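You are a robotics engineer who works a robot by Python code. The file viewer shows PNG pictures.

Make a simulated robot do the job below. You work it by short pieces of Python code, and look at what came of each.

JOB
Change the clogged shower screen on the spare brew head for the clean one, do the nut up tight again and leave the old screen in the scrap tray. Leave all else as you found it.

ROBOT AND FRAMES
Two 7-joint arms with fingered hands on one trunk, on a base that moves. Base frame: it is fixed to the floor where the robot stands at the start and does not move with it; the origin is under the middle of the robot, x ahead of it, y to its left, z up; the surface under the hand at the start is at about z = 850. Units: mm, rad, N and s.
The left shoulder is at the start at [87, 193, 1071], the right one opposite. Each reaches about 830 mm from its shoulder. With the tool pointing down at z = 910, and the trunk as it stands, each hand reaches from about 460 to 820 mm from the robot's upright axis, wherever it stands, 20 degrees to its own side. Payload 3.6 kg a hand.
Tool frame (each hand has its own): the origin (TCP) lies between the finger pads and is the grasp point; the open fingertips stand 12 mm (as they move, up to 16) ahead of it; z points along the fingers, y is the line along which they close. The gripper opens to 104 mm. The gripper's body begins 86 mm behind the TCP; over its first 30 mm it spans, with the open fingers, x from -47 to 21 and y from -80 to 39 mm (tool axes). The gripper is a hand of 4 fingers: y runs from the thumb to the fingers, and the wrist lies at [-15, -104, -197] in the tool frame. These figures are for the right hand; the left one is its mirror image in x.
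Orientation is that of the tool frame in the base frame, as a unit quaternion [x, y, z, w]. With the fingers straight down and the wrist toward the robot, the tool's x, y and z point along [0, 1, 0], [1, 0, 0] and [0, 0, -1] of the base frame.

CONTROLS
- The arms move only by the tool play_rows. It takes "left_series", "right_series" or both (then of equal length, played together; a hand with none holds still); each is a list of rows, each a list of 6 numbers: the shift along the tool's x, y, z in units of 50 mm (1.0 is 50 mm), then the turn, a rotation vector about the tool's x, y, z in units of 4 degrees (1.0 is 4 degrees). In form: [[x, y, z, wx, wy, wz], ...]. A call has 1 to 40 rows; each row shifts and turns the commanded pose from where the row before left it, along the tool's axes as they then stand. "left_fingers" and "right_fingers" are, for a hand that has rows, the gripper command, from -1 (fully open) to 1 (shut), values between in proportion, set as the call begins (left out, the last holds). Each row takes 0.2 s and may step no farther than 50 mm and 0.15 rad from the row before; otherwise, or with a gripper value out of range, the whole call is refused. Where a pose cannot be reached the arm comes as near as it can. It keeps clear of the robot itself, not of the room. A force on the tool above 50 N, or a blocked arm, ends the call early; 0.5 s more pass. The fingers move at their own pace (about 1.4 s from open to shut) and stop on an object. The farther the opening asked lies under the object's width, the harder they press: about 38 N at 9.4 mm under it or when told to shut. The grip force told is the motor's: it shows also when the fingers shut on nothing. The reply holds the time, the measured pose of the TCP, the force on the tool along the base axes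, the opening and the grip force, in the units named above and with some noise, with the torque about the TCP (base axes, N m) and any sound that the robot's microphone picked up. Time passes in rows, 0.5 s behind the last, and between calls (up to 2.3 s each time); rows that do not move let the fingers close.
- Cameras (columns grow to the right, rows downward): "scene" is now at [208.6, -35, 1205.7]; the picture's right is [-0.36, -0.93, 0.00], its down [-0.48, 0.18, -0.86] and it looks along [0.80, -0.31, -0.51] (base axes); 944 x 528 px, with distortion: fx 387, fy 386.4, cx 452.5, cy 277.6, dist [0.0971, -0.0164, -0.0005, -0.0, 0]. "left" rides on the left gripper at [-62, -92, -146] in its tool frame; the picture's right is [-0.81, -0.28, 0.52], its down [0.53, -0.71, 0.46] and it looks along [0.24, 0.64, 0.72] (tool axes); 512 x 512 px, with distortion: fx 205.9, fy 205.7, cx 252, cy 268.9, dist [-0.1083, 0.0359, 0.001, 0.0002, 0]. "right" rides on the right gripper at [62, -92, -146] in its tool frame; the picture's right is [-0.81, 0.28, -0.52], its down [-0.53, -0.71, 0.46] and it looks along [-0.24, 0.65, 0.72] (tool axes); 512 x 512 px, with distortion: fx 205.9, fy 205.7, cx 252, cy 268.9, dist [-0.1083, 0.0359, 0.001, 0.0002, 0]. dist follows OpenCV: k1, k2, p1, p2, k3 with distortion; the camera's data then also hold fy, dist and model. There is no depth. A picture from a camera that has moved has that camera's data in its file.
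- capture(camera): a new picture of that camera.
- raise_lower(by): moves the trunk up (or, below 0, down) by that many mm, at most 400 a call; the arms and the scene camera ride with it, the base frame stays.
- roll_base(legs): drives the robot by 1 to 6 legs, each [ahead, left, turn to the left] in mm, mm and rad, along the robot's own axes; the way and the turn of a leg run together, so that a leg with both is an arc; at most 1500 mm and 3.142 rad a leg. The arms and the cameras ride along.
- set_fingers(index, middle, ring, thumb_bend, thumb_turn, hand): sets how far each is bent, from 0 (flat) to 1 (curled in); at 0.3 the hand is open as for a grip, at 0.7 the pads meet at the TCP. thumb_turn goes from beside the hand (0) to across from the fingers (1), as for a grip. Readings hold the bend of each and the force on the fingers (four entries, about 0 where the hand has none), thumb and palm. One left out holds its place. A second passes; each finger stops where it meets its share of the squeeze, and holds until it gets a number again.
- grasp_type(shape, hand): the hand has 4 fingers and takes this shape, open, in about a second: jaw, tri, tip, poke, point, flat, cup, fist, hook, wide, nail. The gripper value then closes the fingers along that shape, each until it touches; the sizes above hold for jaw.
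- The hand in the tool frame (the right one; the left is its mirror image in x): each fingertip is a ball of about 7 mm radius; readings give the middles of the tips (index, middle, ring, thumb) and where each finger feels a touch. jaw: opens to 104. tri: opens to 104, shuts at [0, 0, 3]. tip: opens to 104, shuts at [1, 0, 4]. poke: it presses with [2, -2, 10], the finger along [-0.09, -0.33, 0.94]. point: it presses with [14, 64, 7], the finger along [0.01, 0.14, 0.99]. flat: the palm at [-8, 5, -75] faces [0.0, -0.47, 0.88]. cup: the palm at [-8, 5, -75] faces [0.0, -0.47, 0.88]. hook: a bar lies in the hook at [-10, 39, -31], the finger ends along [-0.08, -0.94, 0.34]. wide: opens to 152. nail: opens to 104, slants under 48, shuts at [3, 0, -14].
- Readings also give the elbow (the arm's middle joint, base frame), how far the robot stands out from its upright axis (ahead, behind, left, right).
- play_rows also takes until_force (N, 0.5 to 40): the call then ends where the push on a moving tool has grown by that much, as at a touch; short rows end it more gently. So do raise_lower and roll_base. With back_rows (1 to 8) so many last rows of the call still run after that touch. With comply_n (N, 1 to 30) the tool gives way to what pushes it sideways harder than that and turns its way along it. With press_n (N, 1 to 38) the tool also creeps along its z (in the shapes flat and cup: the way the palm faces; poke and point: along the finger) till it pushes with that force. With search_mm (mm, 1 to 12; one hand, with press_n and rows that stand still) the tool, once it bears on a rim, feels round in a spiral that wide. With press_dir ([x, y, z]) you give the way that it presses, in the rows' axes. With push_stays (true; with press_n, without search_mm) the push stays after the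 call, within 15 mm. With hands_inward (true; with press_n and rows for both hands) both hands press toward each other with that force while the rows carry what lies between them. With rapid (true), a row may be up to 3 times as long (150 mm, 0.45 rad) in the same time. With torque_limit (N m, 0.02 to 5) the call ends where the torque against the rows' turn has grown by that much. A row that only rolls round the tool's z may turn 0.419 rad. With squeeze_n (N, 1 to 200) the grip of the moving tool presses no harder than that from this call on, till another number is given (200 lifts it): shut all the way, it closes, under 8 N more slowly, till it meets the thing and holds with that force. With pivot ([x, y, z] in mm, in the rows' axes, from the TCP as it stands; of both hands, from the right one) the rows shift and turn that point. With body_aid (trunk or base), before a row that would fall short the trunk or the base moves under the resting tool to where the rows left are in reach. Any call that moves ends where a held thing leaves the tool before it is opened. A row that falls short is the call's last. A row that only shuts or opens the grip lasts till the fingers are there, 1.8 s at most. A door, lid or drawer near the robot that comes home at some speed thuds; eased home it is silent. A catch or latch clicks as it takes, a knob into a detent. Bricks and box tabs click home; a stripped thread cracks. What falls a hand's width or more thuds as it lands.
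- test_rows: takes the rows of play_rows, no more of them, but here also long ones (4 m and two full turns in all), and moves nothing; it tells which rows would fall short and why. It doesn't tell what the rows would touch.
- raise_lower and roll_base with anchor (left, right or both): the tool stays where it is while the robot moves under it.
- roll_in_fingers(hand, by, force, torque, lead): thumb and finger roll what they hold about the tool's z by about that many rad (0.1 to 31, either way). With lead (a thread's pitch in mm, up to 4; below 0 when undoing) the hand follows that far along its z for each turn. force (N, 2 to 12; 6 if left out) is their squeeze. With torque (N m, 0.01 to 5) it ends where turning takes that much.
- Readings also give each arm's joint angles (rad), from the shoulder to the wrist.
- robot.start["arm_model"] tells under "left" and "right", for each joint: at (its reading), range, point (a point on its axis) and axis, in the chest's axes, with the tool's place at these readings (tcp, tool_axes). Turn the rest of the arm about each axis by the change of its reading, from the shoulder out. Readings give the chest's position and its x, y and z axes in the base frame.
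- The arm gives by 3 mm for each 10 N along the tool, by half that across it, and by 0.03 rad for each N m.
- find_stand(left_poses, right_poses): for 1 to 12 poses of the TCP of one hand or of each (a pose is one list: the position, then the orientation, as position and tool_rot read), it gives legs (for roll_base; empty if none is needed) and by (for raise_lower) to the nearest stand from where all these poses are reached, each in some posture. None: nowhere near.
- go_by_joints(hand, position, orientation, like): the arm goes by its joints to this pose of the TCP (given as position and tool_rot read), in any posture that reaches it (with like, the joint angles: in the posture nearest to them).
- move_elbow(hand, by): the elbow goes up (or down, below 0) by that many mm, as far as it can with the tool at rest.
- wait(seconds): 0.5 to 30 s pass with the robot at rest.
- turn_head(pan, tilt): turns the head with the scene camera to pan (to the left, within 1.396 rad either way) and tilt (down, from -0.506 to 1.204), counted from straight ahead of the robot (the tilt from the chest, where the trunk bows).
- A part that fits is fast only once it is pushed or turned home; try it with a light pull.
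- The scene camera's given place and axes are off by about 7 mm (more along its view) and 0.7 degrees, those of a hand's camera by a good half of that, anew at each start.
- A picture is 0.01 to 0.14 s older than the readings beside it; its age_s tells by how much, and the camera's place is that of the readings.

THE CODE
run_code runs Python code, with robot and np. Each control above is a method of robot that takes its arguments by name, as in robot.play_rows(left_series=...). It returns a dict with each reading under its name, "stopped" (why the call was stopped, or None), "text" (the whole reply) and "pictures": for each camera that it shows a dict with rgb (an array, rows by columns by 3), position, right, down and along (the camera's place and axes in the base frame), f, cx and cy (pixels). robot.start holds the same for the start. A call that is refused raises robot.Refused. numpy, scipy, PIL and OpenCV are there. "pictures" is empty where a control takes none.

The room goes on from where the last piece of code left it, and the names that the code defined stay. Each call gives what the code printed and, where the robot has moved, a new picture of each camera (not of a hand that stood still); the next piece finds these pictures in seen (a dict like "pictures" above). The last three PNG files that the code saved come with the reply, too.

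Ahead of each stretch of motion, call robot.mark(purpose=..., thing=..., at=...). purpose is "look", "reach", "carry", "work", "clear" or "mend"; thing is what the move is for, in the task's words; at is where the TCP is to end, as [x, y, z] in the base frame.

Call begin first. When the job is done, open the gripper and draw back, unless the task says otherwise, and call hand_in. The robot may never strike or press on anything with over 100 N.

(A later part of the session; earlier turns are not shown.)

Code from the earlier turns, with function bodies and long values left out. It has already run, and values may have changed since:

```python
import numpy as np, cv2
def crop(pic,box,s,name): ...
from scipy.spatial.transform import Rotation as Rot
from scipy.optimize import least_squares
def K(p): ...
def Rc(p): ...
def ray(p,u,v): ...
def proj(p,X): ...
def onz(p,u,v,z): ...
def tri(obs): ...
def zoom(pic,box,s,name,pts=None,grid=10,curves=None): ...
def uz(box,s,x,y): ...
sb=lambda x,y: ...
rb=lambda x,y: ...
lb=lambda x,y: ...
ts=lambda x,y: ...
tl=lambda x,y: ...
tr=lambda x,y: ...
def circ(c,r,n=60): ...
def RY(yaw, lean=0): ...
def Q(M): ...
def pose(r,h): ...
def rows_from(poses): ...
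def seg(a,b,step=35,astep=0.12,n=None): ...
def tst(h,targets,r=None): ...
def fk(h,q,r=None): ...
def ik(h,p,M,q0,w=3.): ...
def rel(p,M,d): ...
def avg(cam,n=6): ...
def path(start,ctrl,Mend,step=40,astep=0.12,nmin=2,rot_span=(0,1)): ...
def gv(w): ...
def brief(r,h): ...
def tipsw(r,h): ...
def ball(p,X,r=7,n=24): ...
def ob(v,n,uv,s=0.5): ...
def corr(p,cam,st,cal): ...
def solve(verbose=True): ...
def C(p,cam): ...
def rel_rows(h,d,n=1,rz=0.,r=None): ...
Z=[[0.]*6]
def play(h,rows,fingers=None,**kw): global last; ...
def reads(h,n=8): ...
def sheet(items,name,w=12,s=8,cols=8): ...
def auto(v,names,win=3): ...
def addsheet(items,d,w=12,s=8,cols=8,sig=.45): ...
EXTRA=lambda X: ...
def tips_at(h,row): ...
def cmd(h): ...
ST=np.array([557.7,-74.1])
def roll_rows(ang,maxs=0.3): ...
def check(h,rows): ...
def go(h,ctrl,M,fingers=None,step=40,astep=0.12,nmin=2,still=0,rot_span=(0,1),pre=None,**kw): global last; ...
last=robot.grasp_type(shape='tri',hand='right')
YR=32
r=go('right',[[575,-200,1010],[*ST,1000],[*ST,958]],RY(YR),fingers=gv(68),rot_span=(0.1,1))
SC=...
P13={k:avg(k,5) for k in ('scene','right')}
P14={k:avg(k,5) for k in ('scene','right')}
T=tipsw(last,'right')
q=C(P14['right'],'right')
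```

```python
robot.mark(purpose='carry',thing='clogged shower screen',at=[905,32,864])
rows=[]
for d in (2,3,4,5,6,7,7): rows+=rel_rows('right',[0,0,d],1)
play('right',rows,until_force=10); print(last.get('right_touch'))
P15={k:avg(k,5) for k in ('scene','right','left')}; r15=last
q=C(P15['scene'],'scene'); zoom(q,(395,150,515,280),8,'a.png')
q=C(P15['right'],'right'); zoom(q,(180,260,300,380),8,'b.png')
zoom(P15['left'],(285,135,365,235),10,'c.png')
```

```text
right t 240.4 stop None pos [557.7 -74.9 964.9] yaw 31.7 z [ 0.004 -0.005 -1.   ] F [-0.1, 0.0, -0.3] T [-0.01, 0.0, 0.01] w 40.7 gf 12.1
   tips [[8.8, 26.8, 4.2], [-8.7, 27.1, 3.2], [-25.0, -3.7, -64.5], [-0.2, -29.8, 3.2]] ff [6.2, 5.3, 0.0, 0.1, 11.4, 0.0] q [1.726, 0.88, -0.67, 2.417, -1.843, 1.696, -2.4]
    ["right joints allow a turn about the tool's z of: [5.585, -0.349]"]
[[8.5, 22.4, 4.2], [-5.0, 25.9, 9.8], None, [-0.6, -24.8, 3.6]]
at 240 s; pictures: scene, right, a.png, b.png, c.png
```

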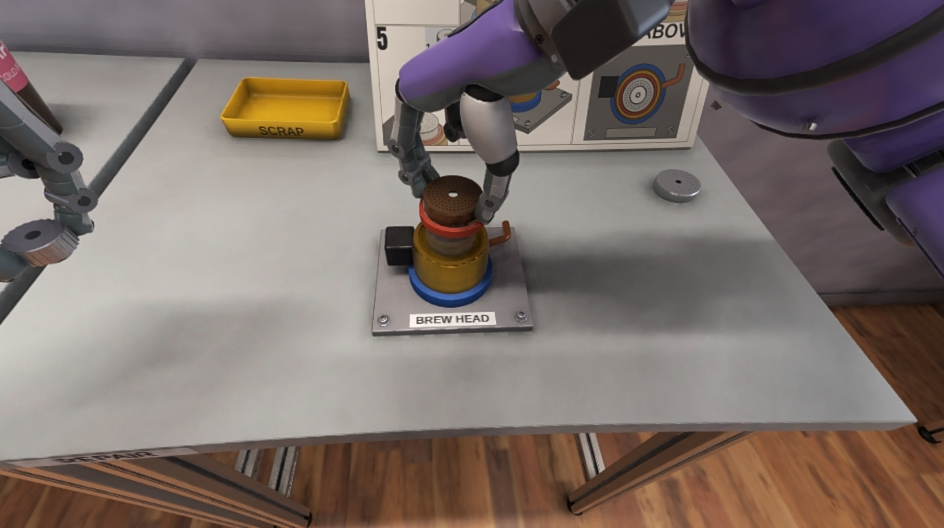

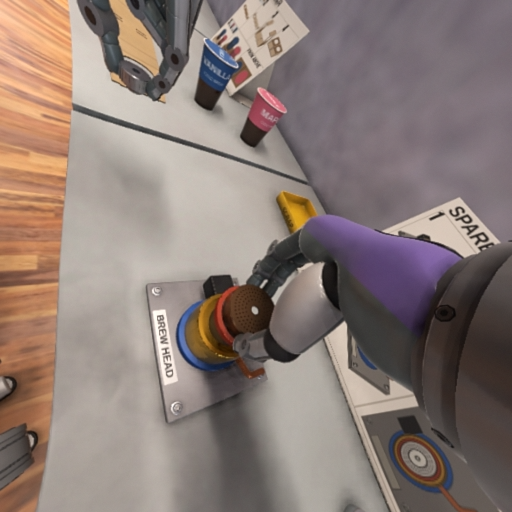

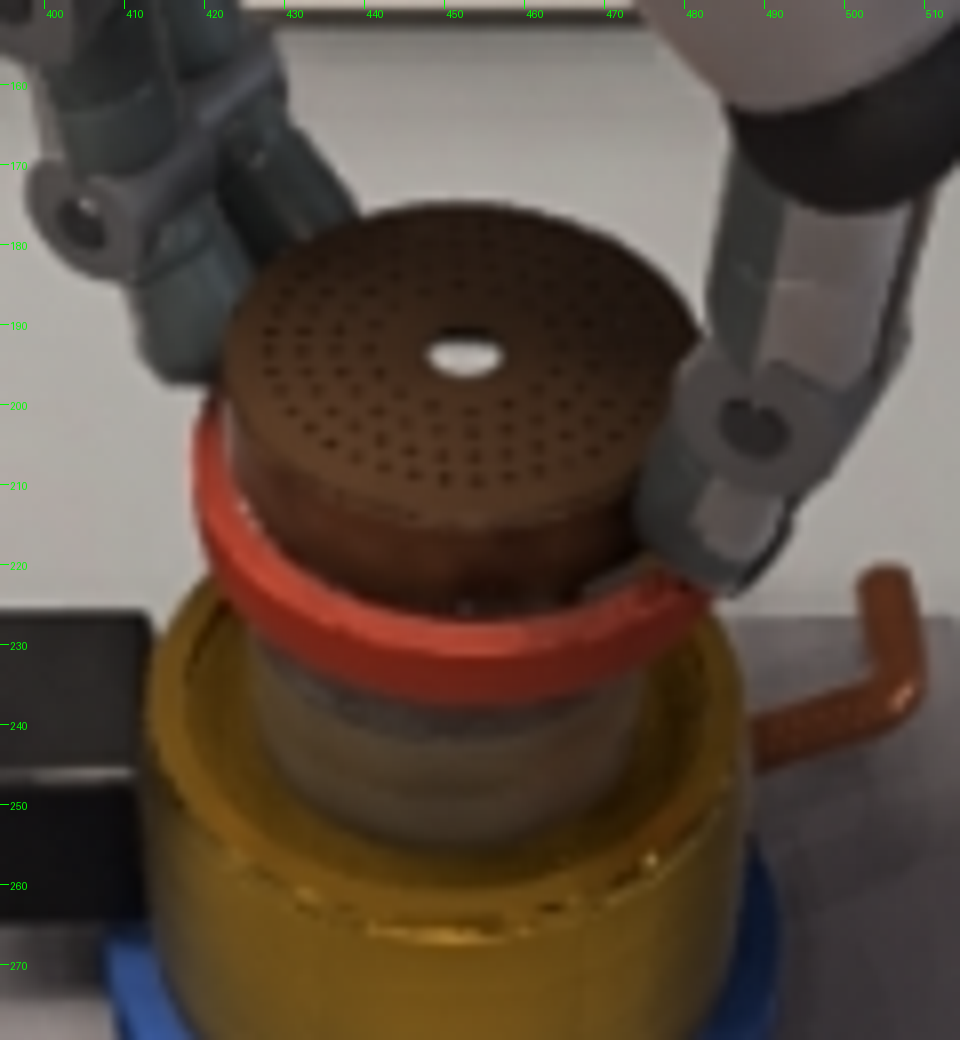

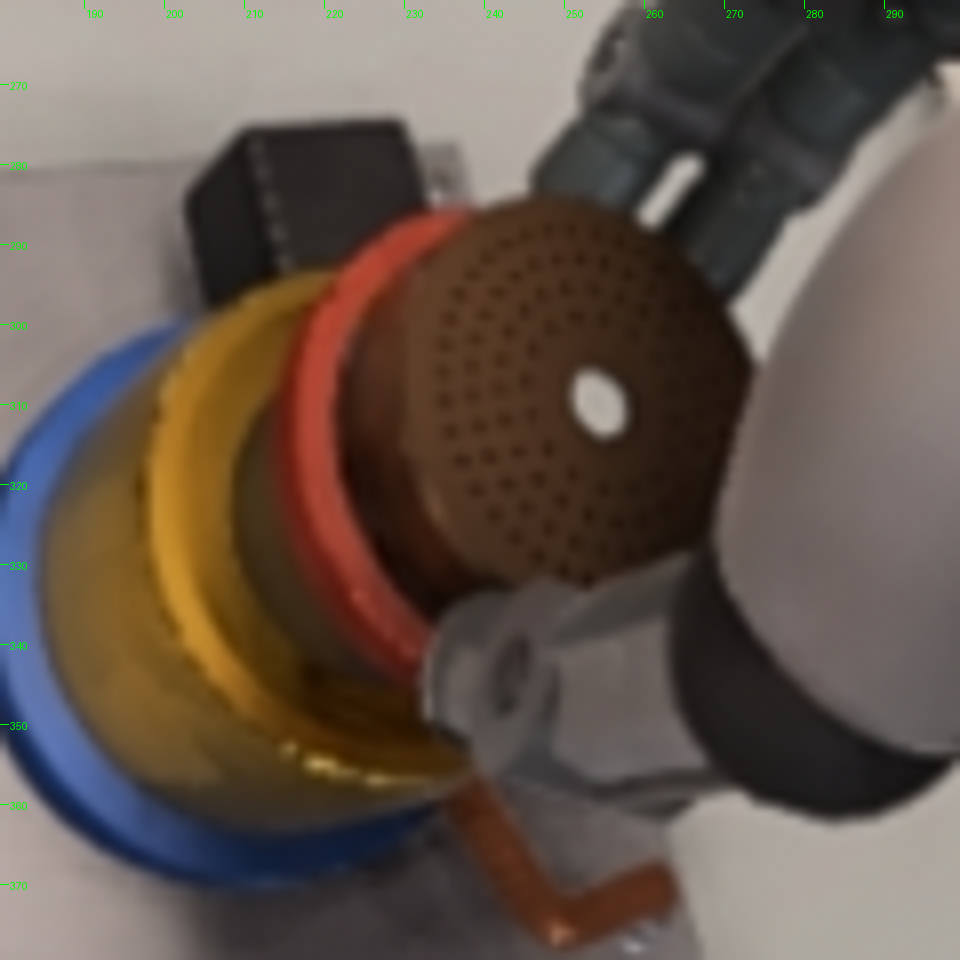

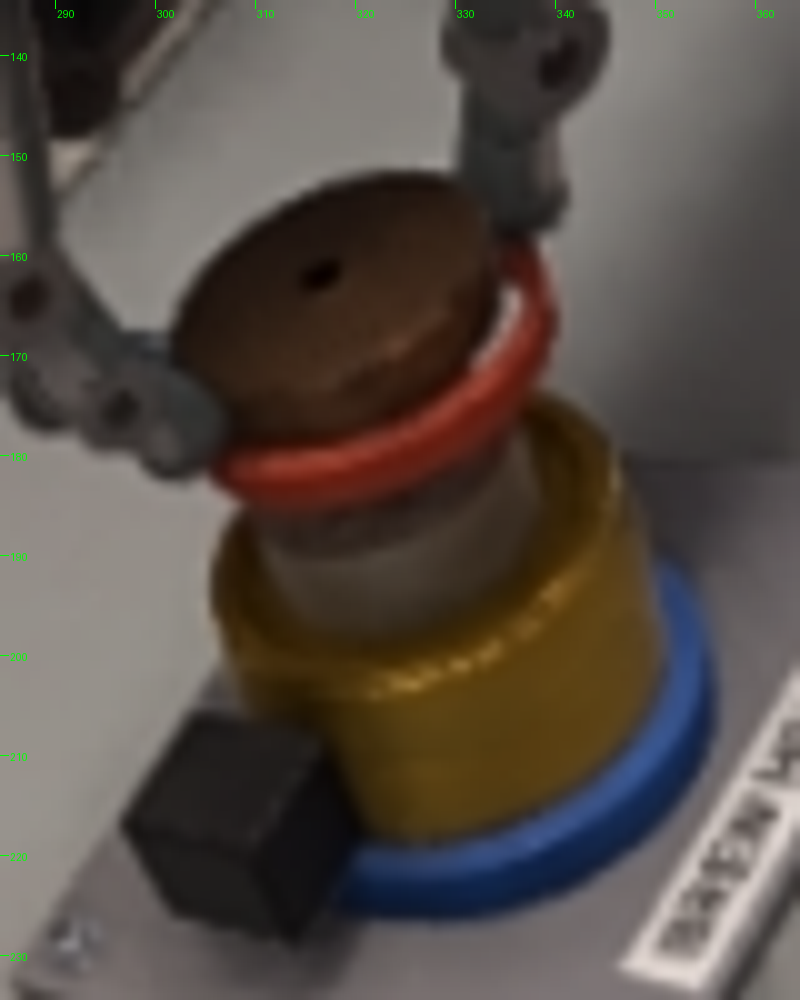

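```python
qs,qr,ql=C(P15['scene'],'scene'),C(P15['right'],'right'),C(P15['left'],'left')
H,e=tri([(qs,*uz((395,150),8,464,352)),(qr,*uz((180,260),8,600,403)),(ql,*uz((285,135),10,321,274))]); print(H,e)
print(tri([(qs,*uz((395,150),8,464,352)),(qr,*uz((180,260),8,600,403))]))
print(onz(qs,*uz((395,150),8,464,352),965.5),onz(qr,*uz((180,260),8,600,403),965.5))
def ring(c,r,tx=0,ty=0,n=72):
    Rm=Rot.from_rotvec([tx,ty,0]).as_matrix(); return np.array(c)+circ([0,0,0],r,n)@Rm.T
def fit_ring(obs,x0,fix_r=None,prior=None):
    """obs: list of (pic, Nx2 px) on one circle"""
    def f(x):
        out=[]
        for q,uv in obs:
            cu=proj(q,ring(x[:3],x[5] if fix_r is None else fix_r,x[3],x[4],720))
            for p in uv:
                i=np.argmin(np.linalg.norm(cu-p,axis=1)); t=cu[(i+1)%720]-cu[i-1]; t/=np.linalg.norm(t)
                out.append((p-cu[i])@[-t[1],t[0]])
        out.append(1e-3*(x[5]-x0[5]))
        if prior is not None: out+=list((x-x0)*prior)
        return np.array(out)
    s=least_squares(f,x0,diff_step=1e-6,x_scale=[1,1,1,.03,.03,1]); return s.x,np.sqrt(np.mean(s.fun**2))
U=lambda box,s,l:np.array([uz(box,s,*p) for p in l])
# gasket: lower outer edge
g,e=fit_ring([(qs,U((395,150),8,[(215,572),(250,620),(310,668),(380,697),(460,708),(540,701),(620,673),(690,626)])),
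 (qr,U((180,260),8,[(279,400),(279,470),(295,540),(330,608),(400,677)])),
 (ql,U((285,135),10,[(250,501),(300,508),(370,499),(440,471),(510,418)]))],np.array([556,-75,943,0.01,0.01,28.7]),fix_r=28.7); print('gasket bottom',g.round(2),e)
s_,e=fit_ring([(qs,U((395,150),8,[(262,270),(340,222),(450,201),(560,217),(650,273),(690,322),(270,455),(360,508),(470,524),(570,507)])),
 (qr,U((180,260),8,[(490,204),(560,196),(640,221),(700,275),(745,340),(412,290),(402,380),(415,470),(470,560)])),
 (ql,U((285,135),10,[(175,320),(230,240),(330,185),(420,171),(470,190)]))],np.array([557,-75,965,0.01,0.01,23.7])); print('screen top',s_.round(2),e)
zoom(qs,(395,150,515,280),8,'a.png',curves=[proj(qs,ring(g[:3],28.7,g[3],g[4])),proj(qs,ring(s_[:3],s_[5],s_[3],s_[4])),proj(qs,circ([*ST,913],29.7)),proj(qs,circ([*ST,911],22))])
```

```text
[556.23560395 -75.09424738 965.611307  ] [np.float64(0.7920634062076982), np.float64(0.5271718374214263), np.float64(1.2958720732056632)]
(array([556.53196651, -75.11707098, 964.34799876]), [np.float64(0.015334100766844024), np.float64(0.015334100766889585)])
[555.26503602 -74.60517537 965.5       ] [555.65683735 -75.04503514 965.5       ]
gasket bottom [556.71 -75.07 945.92   0.04  -0.12  28.7 ] 0.42465682713922903
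screen top [556.02 -74.64 964.61  -0.01  -0.01  23.75] 0.4308337404461768
at 240 s; pictures: a.png
```

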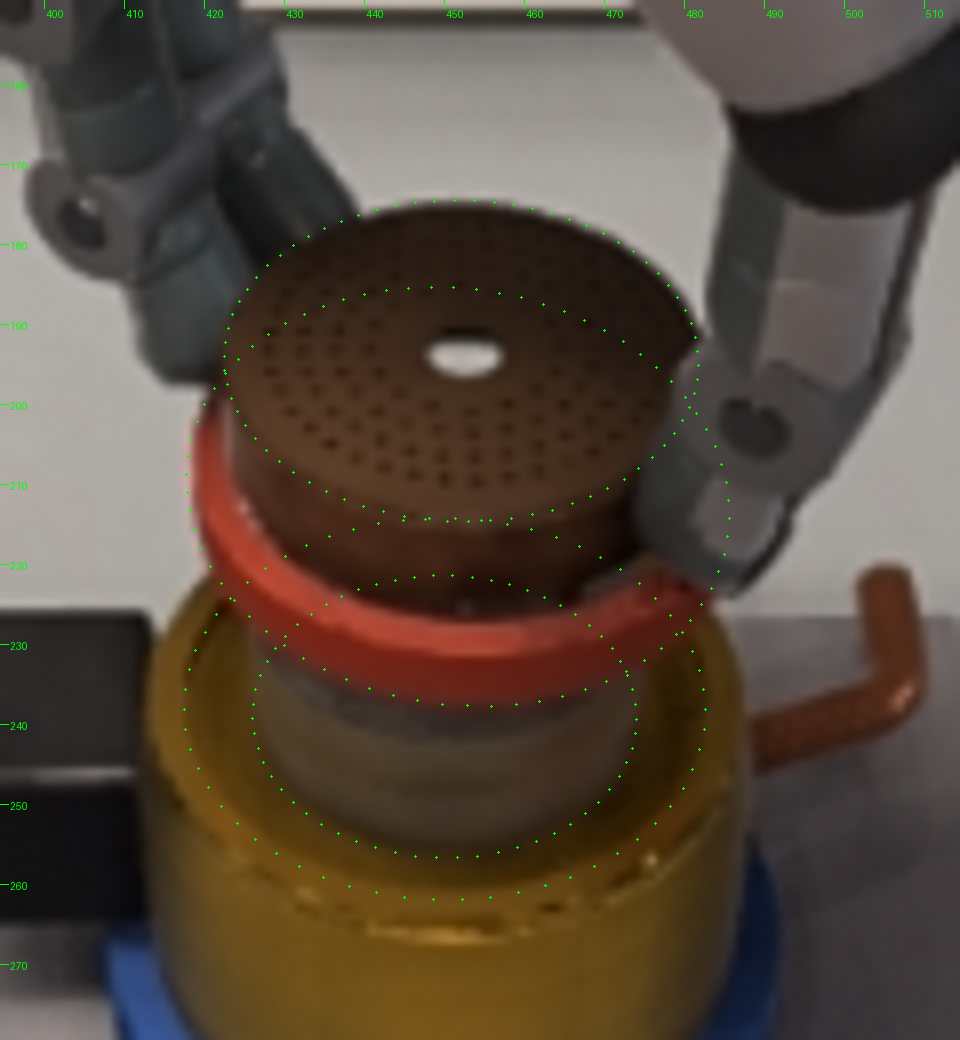

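```python
robot.mark(purpose='mend',thing='gasket (came up with the screen; back into its seat)',at=[559.2,-74.3,931])
rows=rel_rows('right',[1.5,0.6,-5],1)
for d in (4,4,4,3,3,3,2.5,2.5,2): rows+=rel_rows('right',[0,0,-d],1)
play('right',rows,until_force=4); print(last.get('right_touch'))
P16={k:avg(k,5) for k in ('scene','right','left')}; r16=last
q=C(P16['scene'],'scene'); zoom(q,(395,170,515,280),8,'a.png',curves=[proj(q,circ(SC,23.7))])
q=C(P16['right'],'right'); zoom(q,(190,250,300,370),8,'b.png')
zoom(P16['left'],(285,145,365,235),10,'c.png')
```

```text
right t 242.8 stop None pos [560.3 -74.4 930.4] yaw 31.7 z [ 0.002 -0.005 -1.   ] F [-0.2, -1.0, 1.5] T [0.0, 0.05, -0.01] w 40.7 gf 11.8
   tips [[8.8, 26.8, 4.2], [-8.7, 27.1, 3.2], [-25.0, -3.7, -64.5], [-0.2, -29.8, 3.2]] ff [5.5, 5.6, 0.0, 0.1, 12.6, 0.1] q [1.63, 0.908, -0.709, 2.443, -1.941, 1.628, -2.417]
    ["right joints allow a turn about the tool's z of: [5.585, -0.349]"]
[[8.0, 22.5, 3.6], [-5.1, 25.1, 9.4], None, [0.1, -26.4, 3.5]]
at 243 s; pictures: scene, right, a.png, b.png, c.png
```

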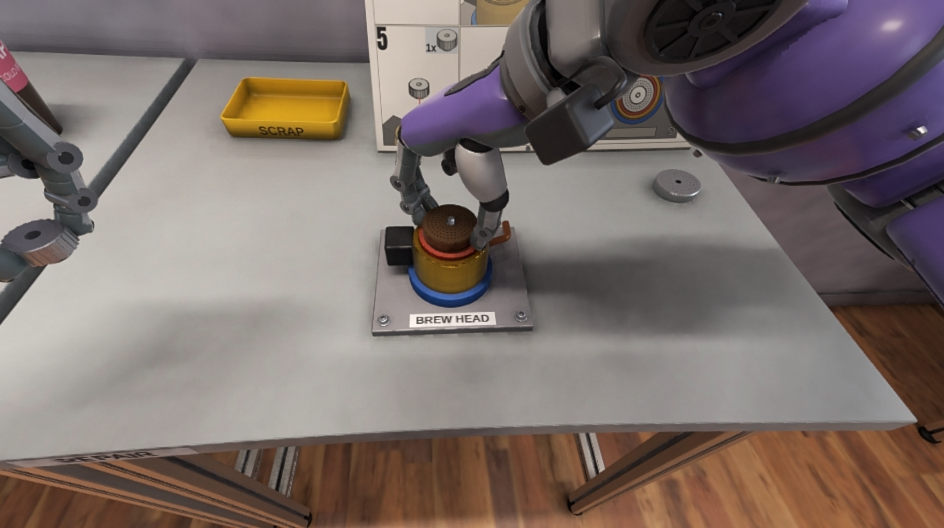

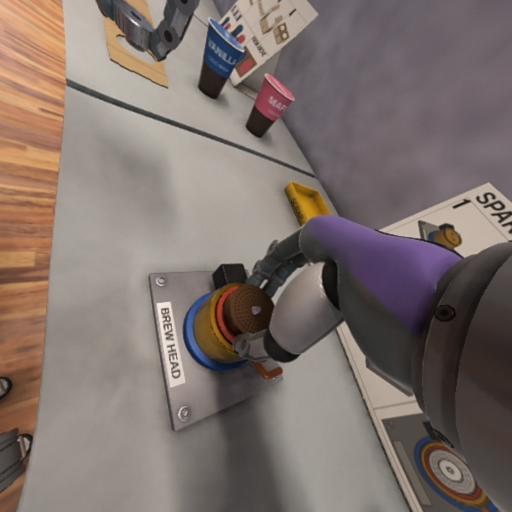

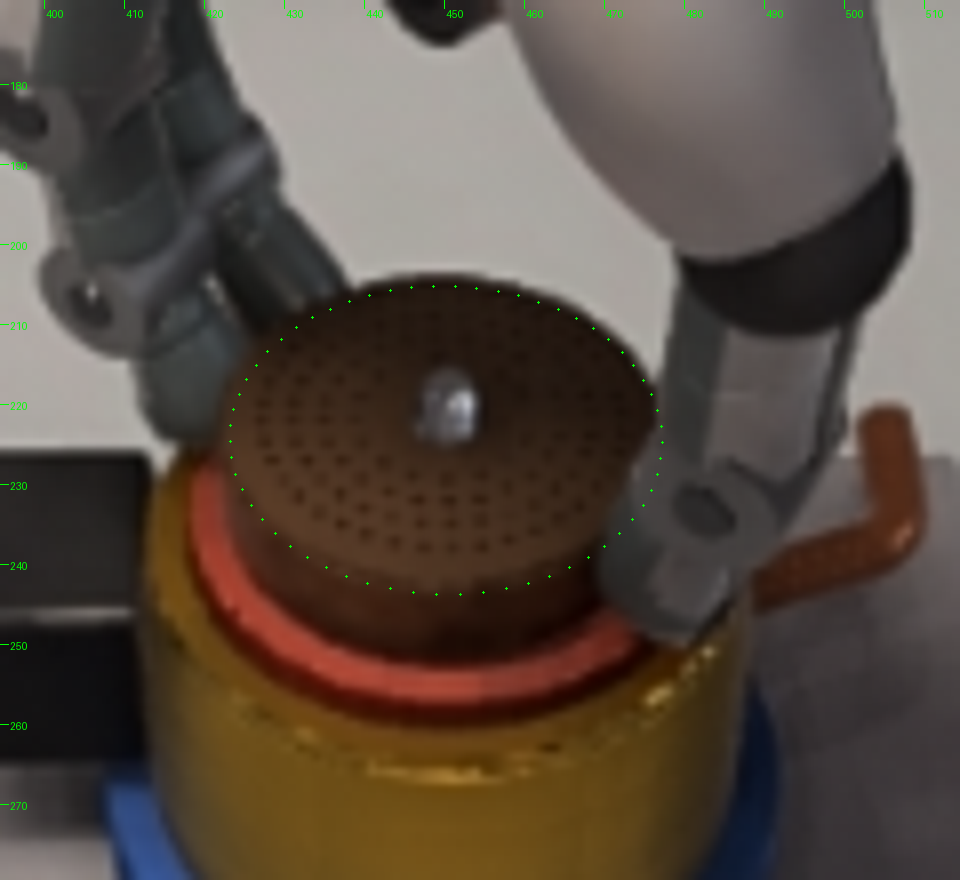

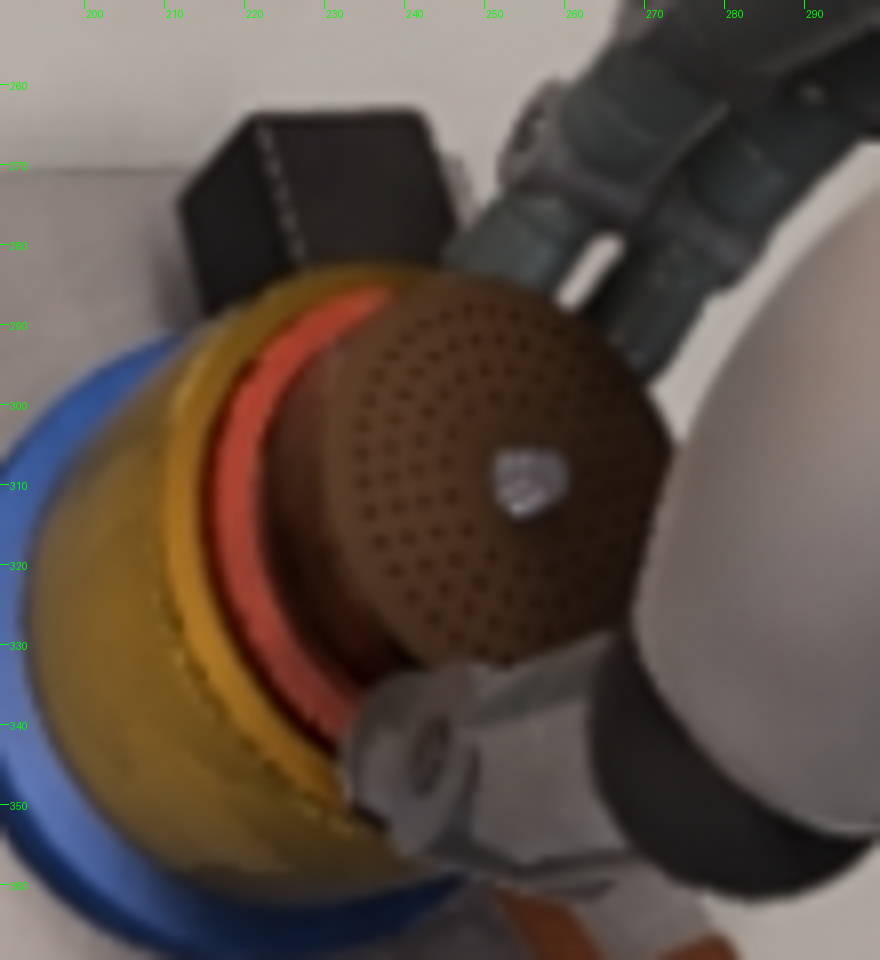

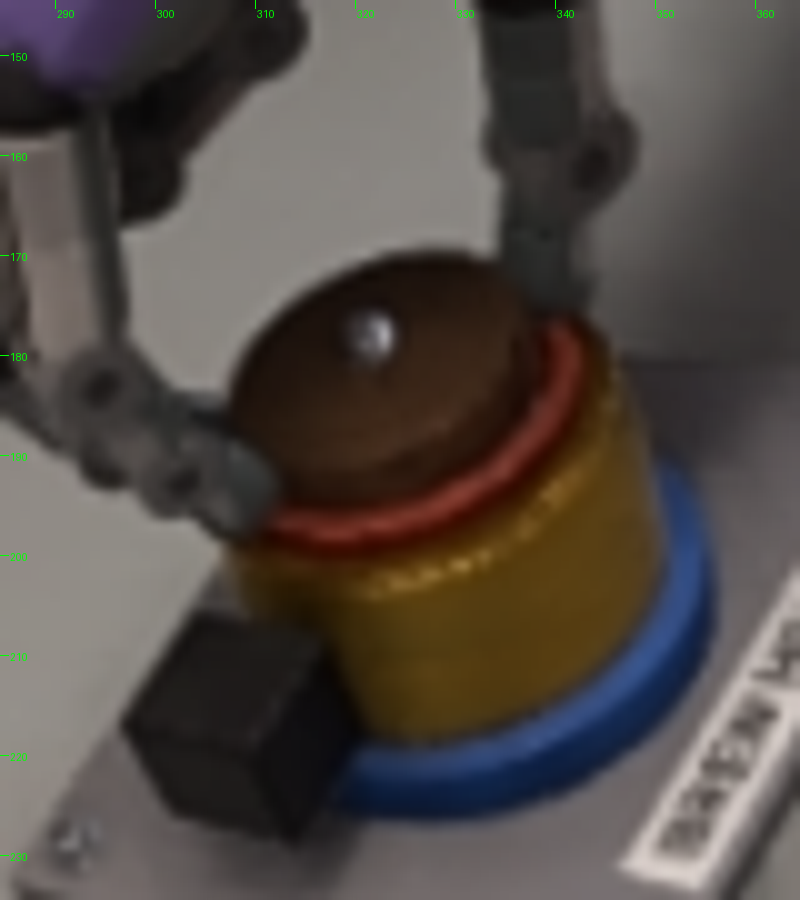

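```python
play('right',Z+Z+rel_rows('right',[-0.8,-0.2,1.7],1),fingers=gv(56))
P17={k:avg(k,5) for k in ('scene','right')}
T=tipsw(last,'right'); print(T.round(1))
q=C(P17['scene'],'scene'); zoom(q,(395,170,515,280),8,'a.png',curves=[ball(q,T[i],6.5) for i in (0,1,3)]+[proj(q,circ(SC,23.7))])
```

```text
right t 244.6 stop None pos [558.  -73.7 931.2] yaw 31.7 z [ 0.004 -0.005 -1.   ] F [0.0, 0.2, 0.6] T [0.0, 0.03, -0.01] w 56.8 gf 0.0
   tips [[8.9, 35.4, 3.2], [-9.1, 35.2, 3.6], [-24.5, -6.9, -56.2], [-0.1, -36.3, 3.4]] ff [0.0, 0.0, 0.0, 0.0, 0.0, 0.1] q [1.634, 0.909, -0.705, 2.447, -1.934, 1.632, -2.414]
    ["right joints allow a turn about the tool's z of: [5.585, -0.349]"]
[[583.5 -47.5 928. ]
 [592.7 -63.  927.7]
 [564.8 -97.9 987.5]
 [527.2 -92.9 927.8]]
at 245 s; pictures: scene, right, a.png
```

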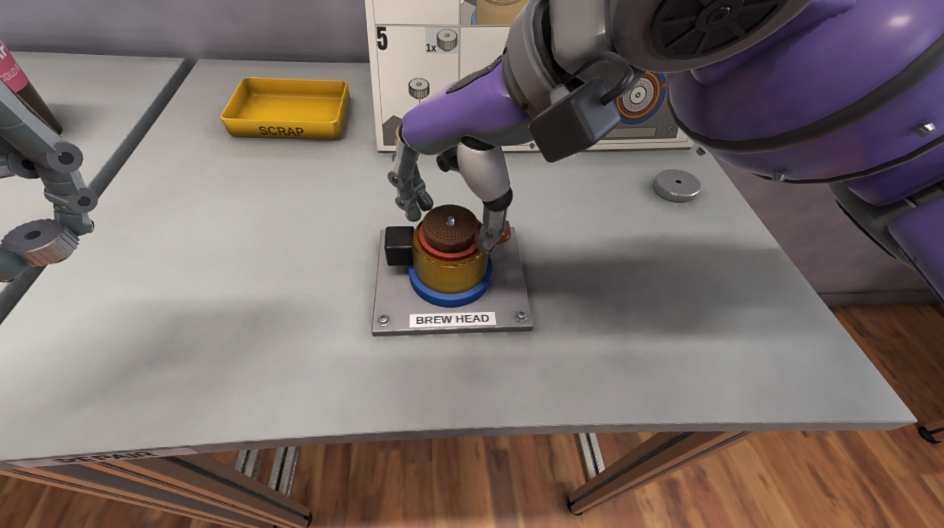

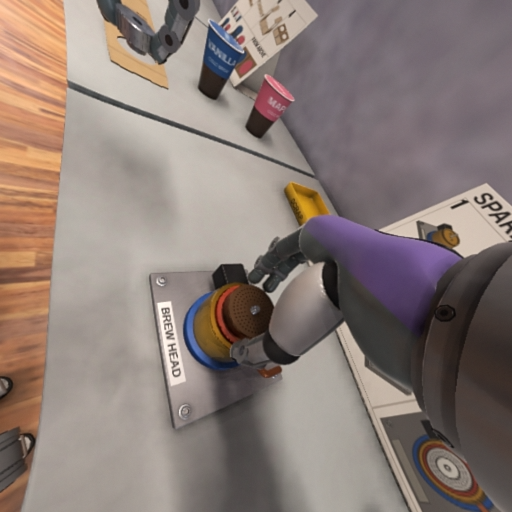

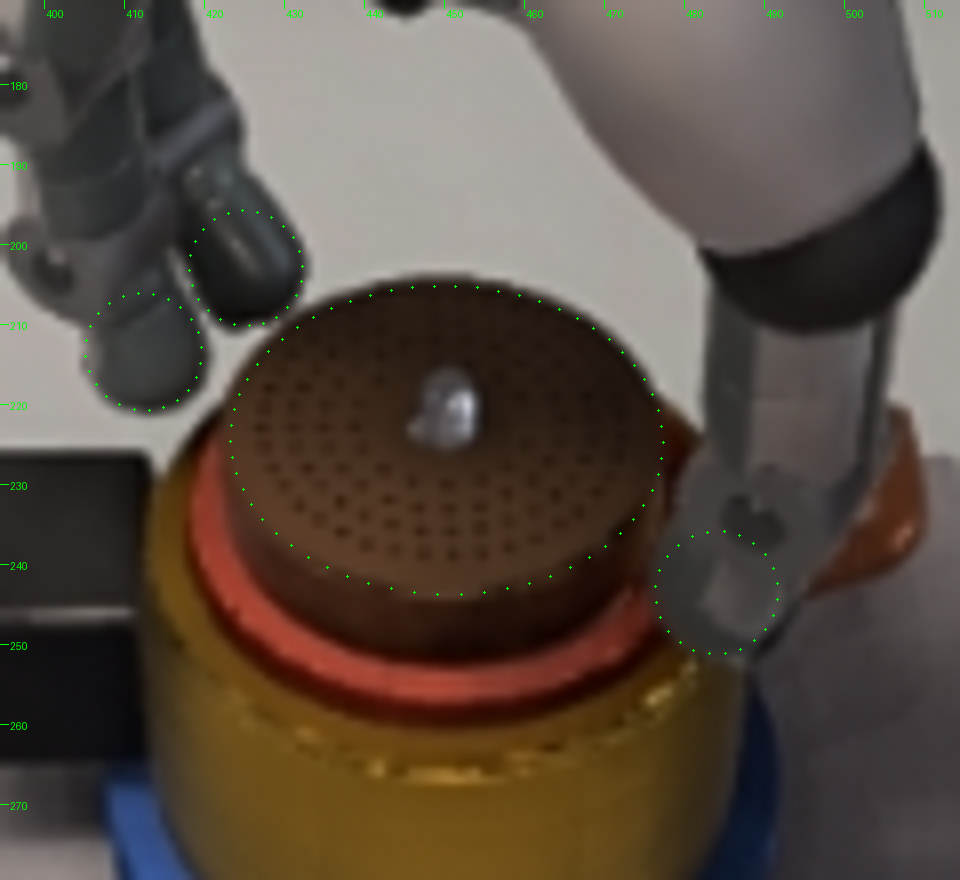

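```python
play('right',rel_rows('right',[0,-0.3,1.0],1))
play('right',Z*5,fingers=1,squeeze_n=10); print(last.get('right_touch'))
P18={k:avg(k,5) for k in ('scene','right','left')}
T=tipsw(last,'right'); print(T.round(1))
q=C(P18['scene'],'scene'); zoom(q,(395,170,515,280),8,'a.png',curves=[ball(q,T[i],6.5) for i in (0,1,3)]+[proj(q,circ(SC,23.7))])
zoom(P18['left'],(285,145,365,235),10,'c.png')
```

```text
right t 245.2 stop None pos [558.3 -74.2 934. ] yaw 31.7 z [ 0.002 -0.005 -1.   ] F [0.1, -0.1, -0.4] T [-0.02, -0.01, 0.02] w 56.8 gf 0.1
   tips [[8.9, 35.4, 3.2], [-9.1, 35.2, 3.6], [-24.5, -6.9, -56.2], [-0.1, -36.3, 3.4]] ff [0.1, 0.0, 0.0, 0.0, 0.0, 0.0] q [1.637, 0.908, -0.703, 2.447, -1.93, 1.634, -2.414]
    ["right joints allow a turn about the tool's z of: [5.585, -0.349]"]
right t 246.8 stop None pos [558.3 -74.2 933.8] yaw 31.7 z [ 0.002 -0.005 -1.   ] F [0.1, 0.7, 0.6] T [0.0, 0.01, 0.02] w 40.8 gf 10.1
   tips [[8.9, 27.6, 4.3], [-8.7, 26.7, 3.7], [-25.5, -6.3, -62.7], [-0.3, -29.5, 2.9]] ff [5.3, 4.9, 0.1, 0.1, 10.2, 0.0] q [1.637, 0.908, -0.703, 2.447, -1.93, 1.634, -2.414]
    ["right joints allow a turn about the tool's z of: [5.585, -0.349]"]
[[7.5, 23.0, 3.6], [-6.6, 21.1, 4.5], None, [0.7, -25.3, 2.7]]
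[[577.1 -52.2 929.4]
 [585.6 -67.6 930.1]
 [566.2 -98.9 996.6]
 [533.4 -90.  930.9]]
at 247 s; pictures: scene, right, a.png, c.png
```

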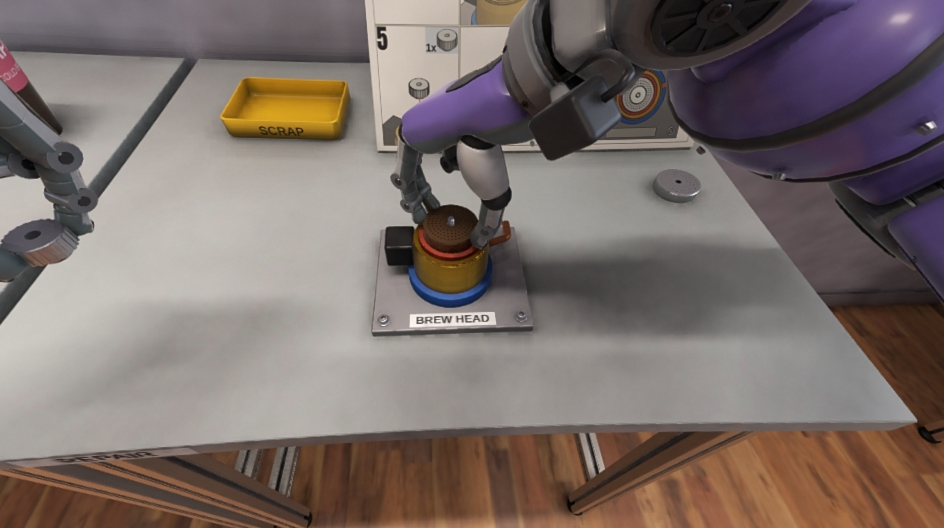

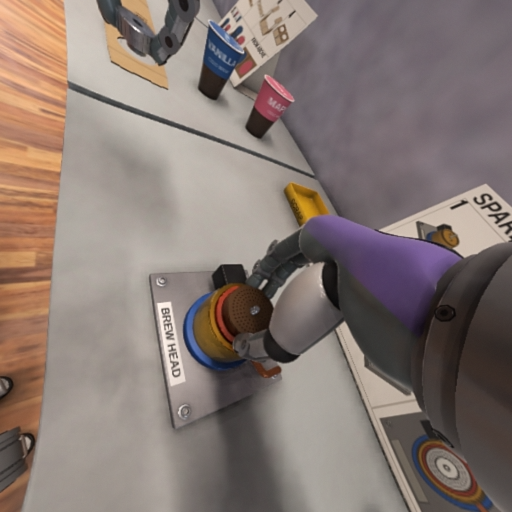

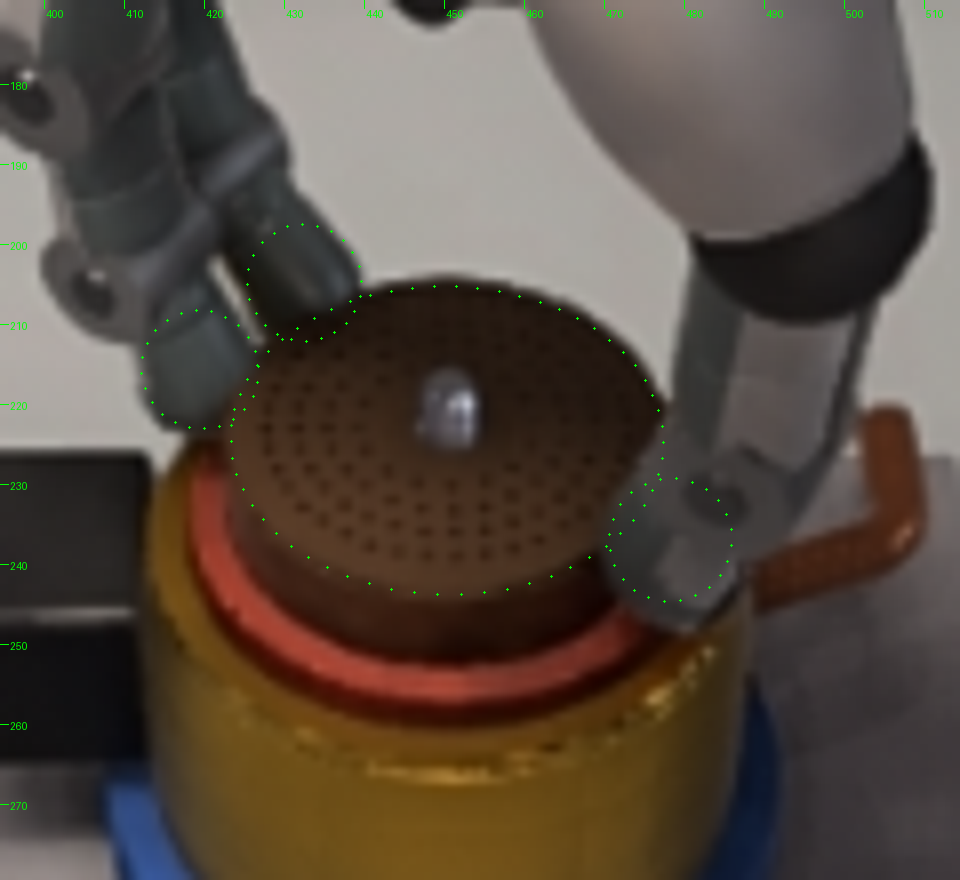

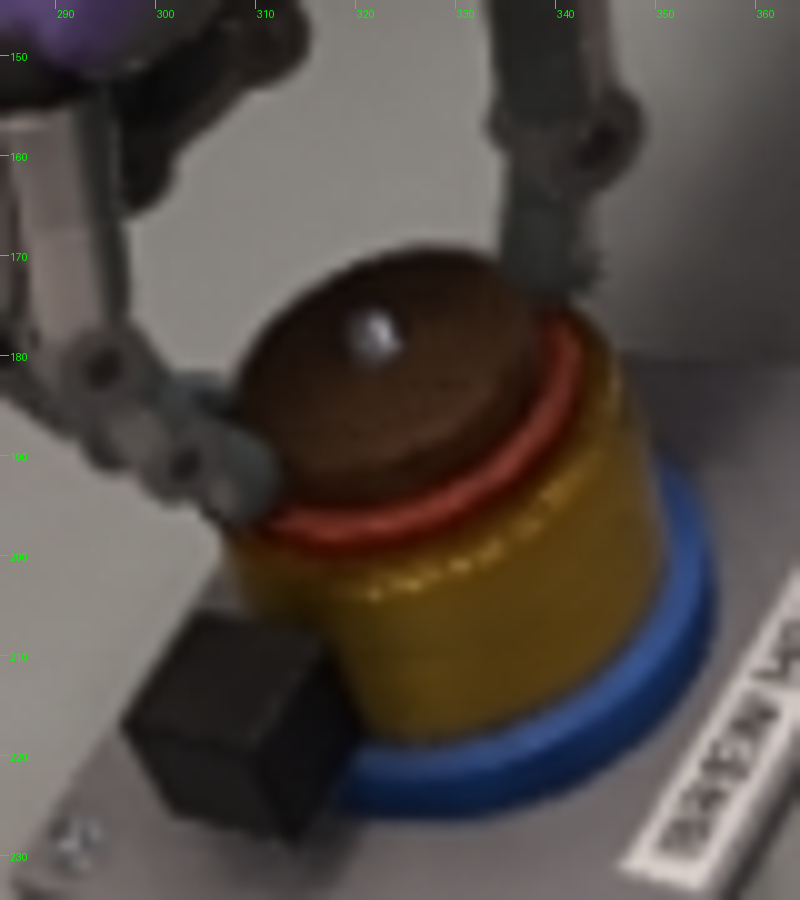

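```python
robot.mark(purpose='carry',thing='clogged shower screen',at=[905,32,866])
rows=[]
for d in (2,3,4,5,6,7,7): rows+=rel_rows('right',[0,0,d],1)
play('right',rows,until_force=10); print(last.get('right_touch'))
P19={k:avg(k,5) for k in ('scene','right','left')}; r19=last
q=C(P19['scene'],'scene'); zoom(q,(395,150,515,280),8,'a.png')
zoom(P19['left'],(285,135,365,235),10,'c.png')
zoom(P19['scene'],(210,65,365,150),7,'b.png')
```

```text
right t 248.8 stop None pos [557.8 -74.8 967.5] yaw 31.7 z [ 0.004 -0.005 -1.   ] F [0.2, -0.3, -0.3] T [0.0, 0.02, -0.04] w 40.8 gf 9.9
   tips [[8.9, 27.6, 4.3], [-8.7, 26.7, 3.7], [-24.7, -5.6, -64.6], [-0.3, -29.5, 2.9]] ff [5.3, 4.8, 0.0, 0.1, 10.1, 0.0] q [1.744, 0.873, -0.668, 2.412, -1.831, 1.707, -2.396]
    ["right joints allow a turn about the tool's z of: [5.585, -0.349]"]
[[8.5, 23.5, 4.0], [-7.3, 22.1, 4.3], None, [0.8, -24.7, 2.8]]
at 249 s; pictures: scene, right, a.png, c.png, b.png
```

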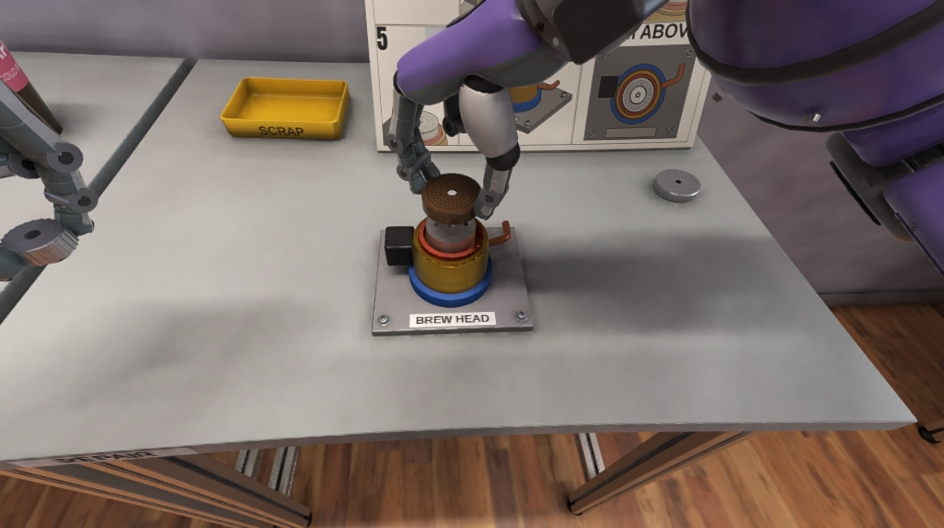

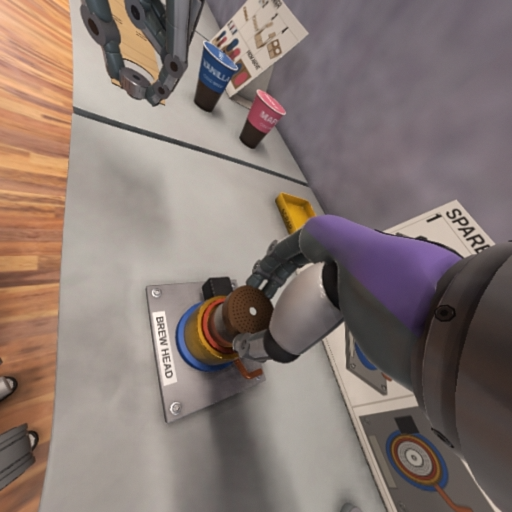

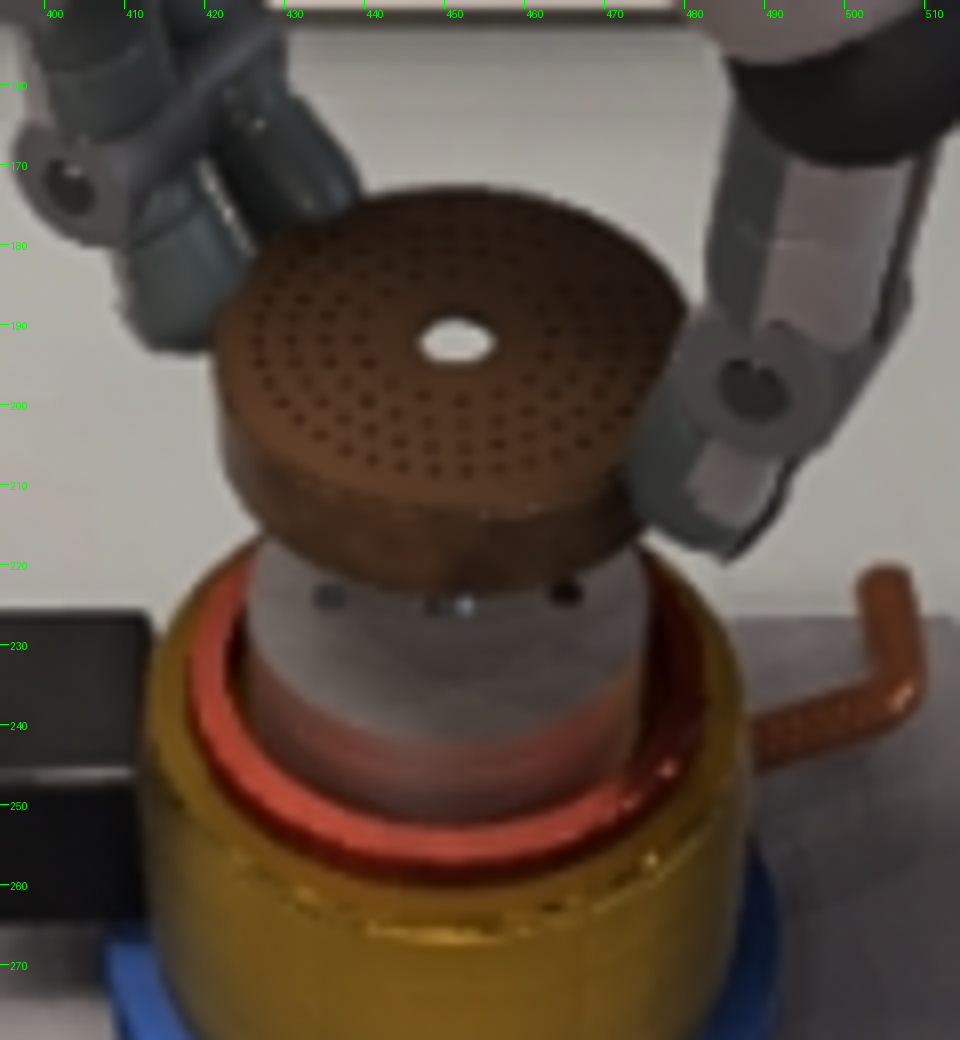

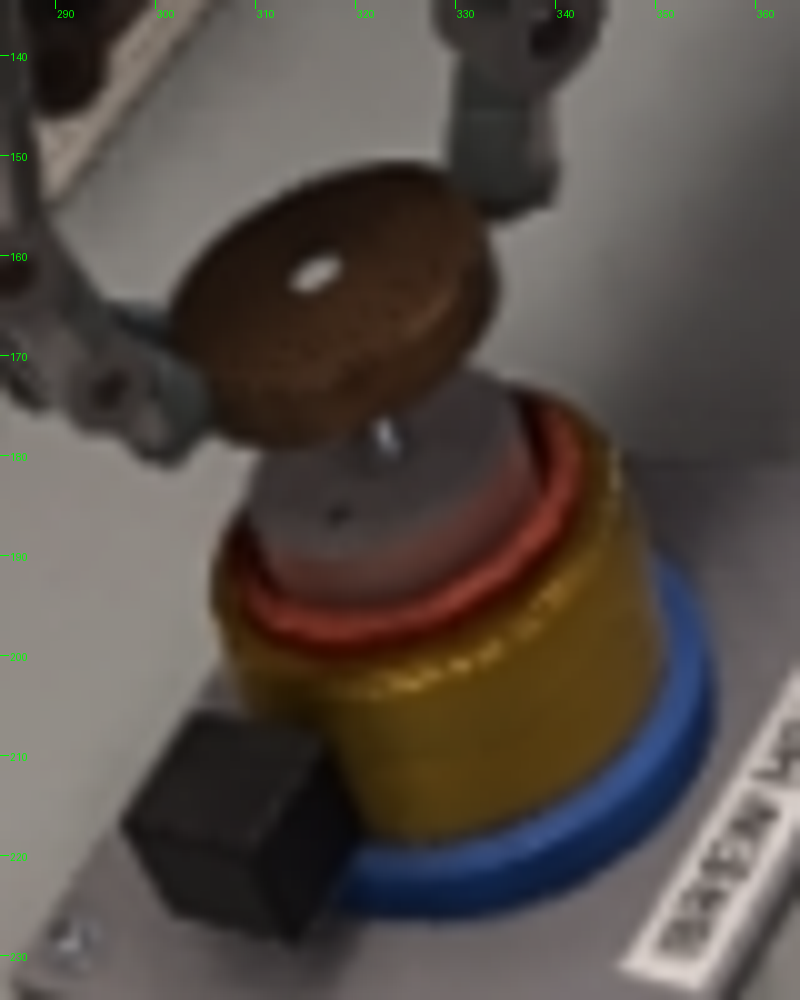

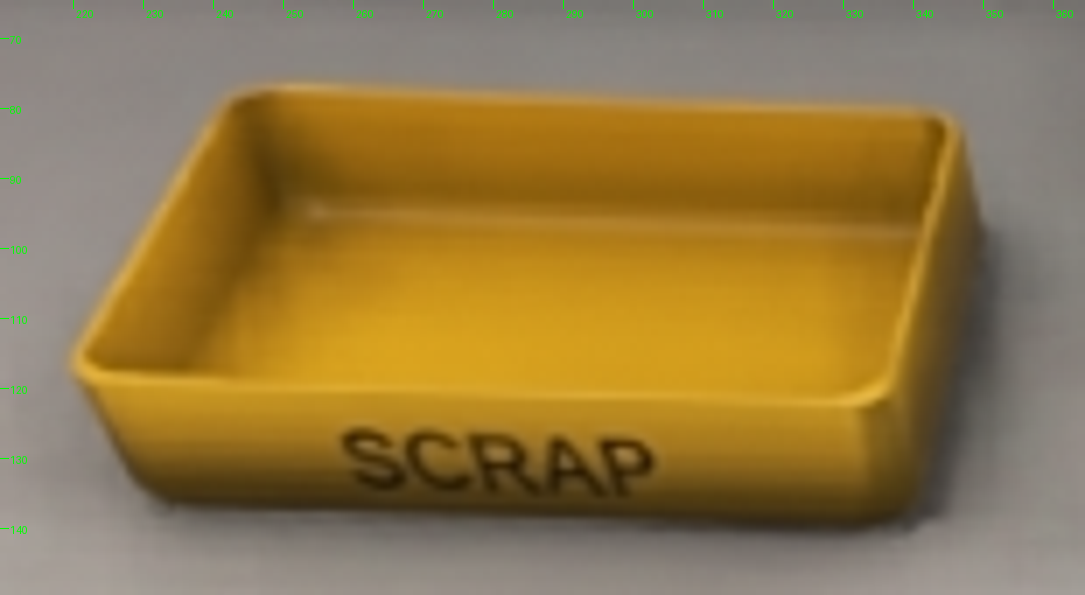

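```python
q=C(P19['scene'],'scene')
for z in (877,880):
    cs=np.array([onz(q,*uz((210,65),7,*p),z) for p in ((68,372),(885,405),(958,113),(235,86))]); print(cs.round(0),cs.mean(0))
print(onz(q,*uz((210,65),7,170,503),851),onz(q,*uz((210,65),7,860,528),851),onz(q,*uz((210,65),7,600,222),853))
pc,Mc=cmd('right'); print(pc)
for tg,y,l in (([908,28],12,0),([908,28],12,5),([903,30],12,0),([908,28],20,6),([908,28],5,5)):
    ps=path((pc,Mc),[[700,-20,985],[*tg,960],[*tg,900]],RY(y,l),step=35); ps+=seg(ps[-1],(np.array([*tg,863]),RY(y,l)),10)
    print(tg,y,l,len(ps),check('right',rows_from(ps)))
```

```text
[[890. 116. 877.]
 [835. -21. 877.]
 [937. -59. 877.]
 [989.  78. 877.]] [912.70364341  28.46114347 877.        ]
[[884. 115. 880.]
 [830. -21. 880.]
 [931. -58. 880.]
 [982.  78. 880.]] [906.79239334  28.3544525  880.        ]
[887.11482466 109.87976107 851.        ] [839.23081908 -11.03539804 851.        ] [963.14570161  17.65306874 853.        ]
[558.64064959 -74.91244718 966.91124069]
[908, 28] 12 0 20 True
[908, 28] 12 5 20 True
[903, 30] 12 0 19 True
[908, 28] 20 6 20 True
[908, 28] 5 5 20 True
at 249 s; pictures: scene
```

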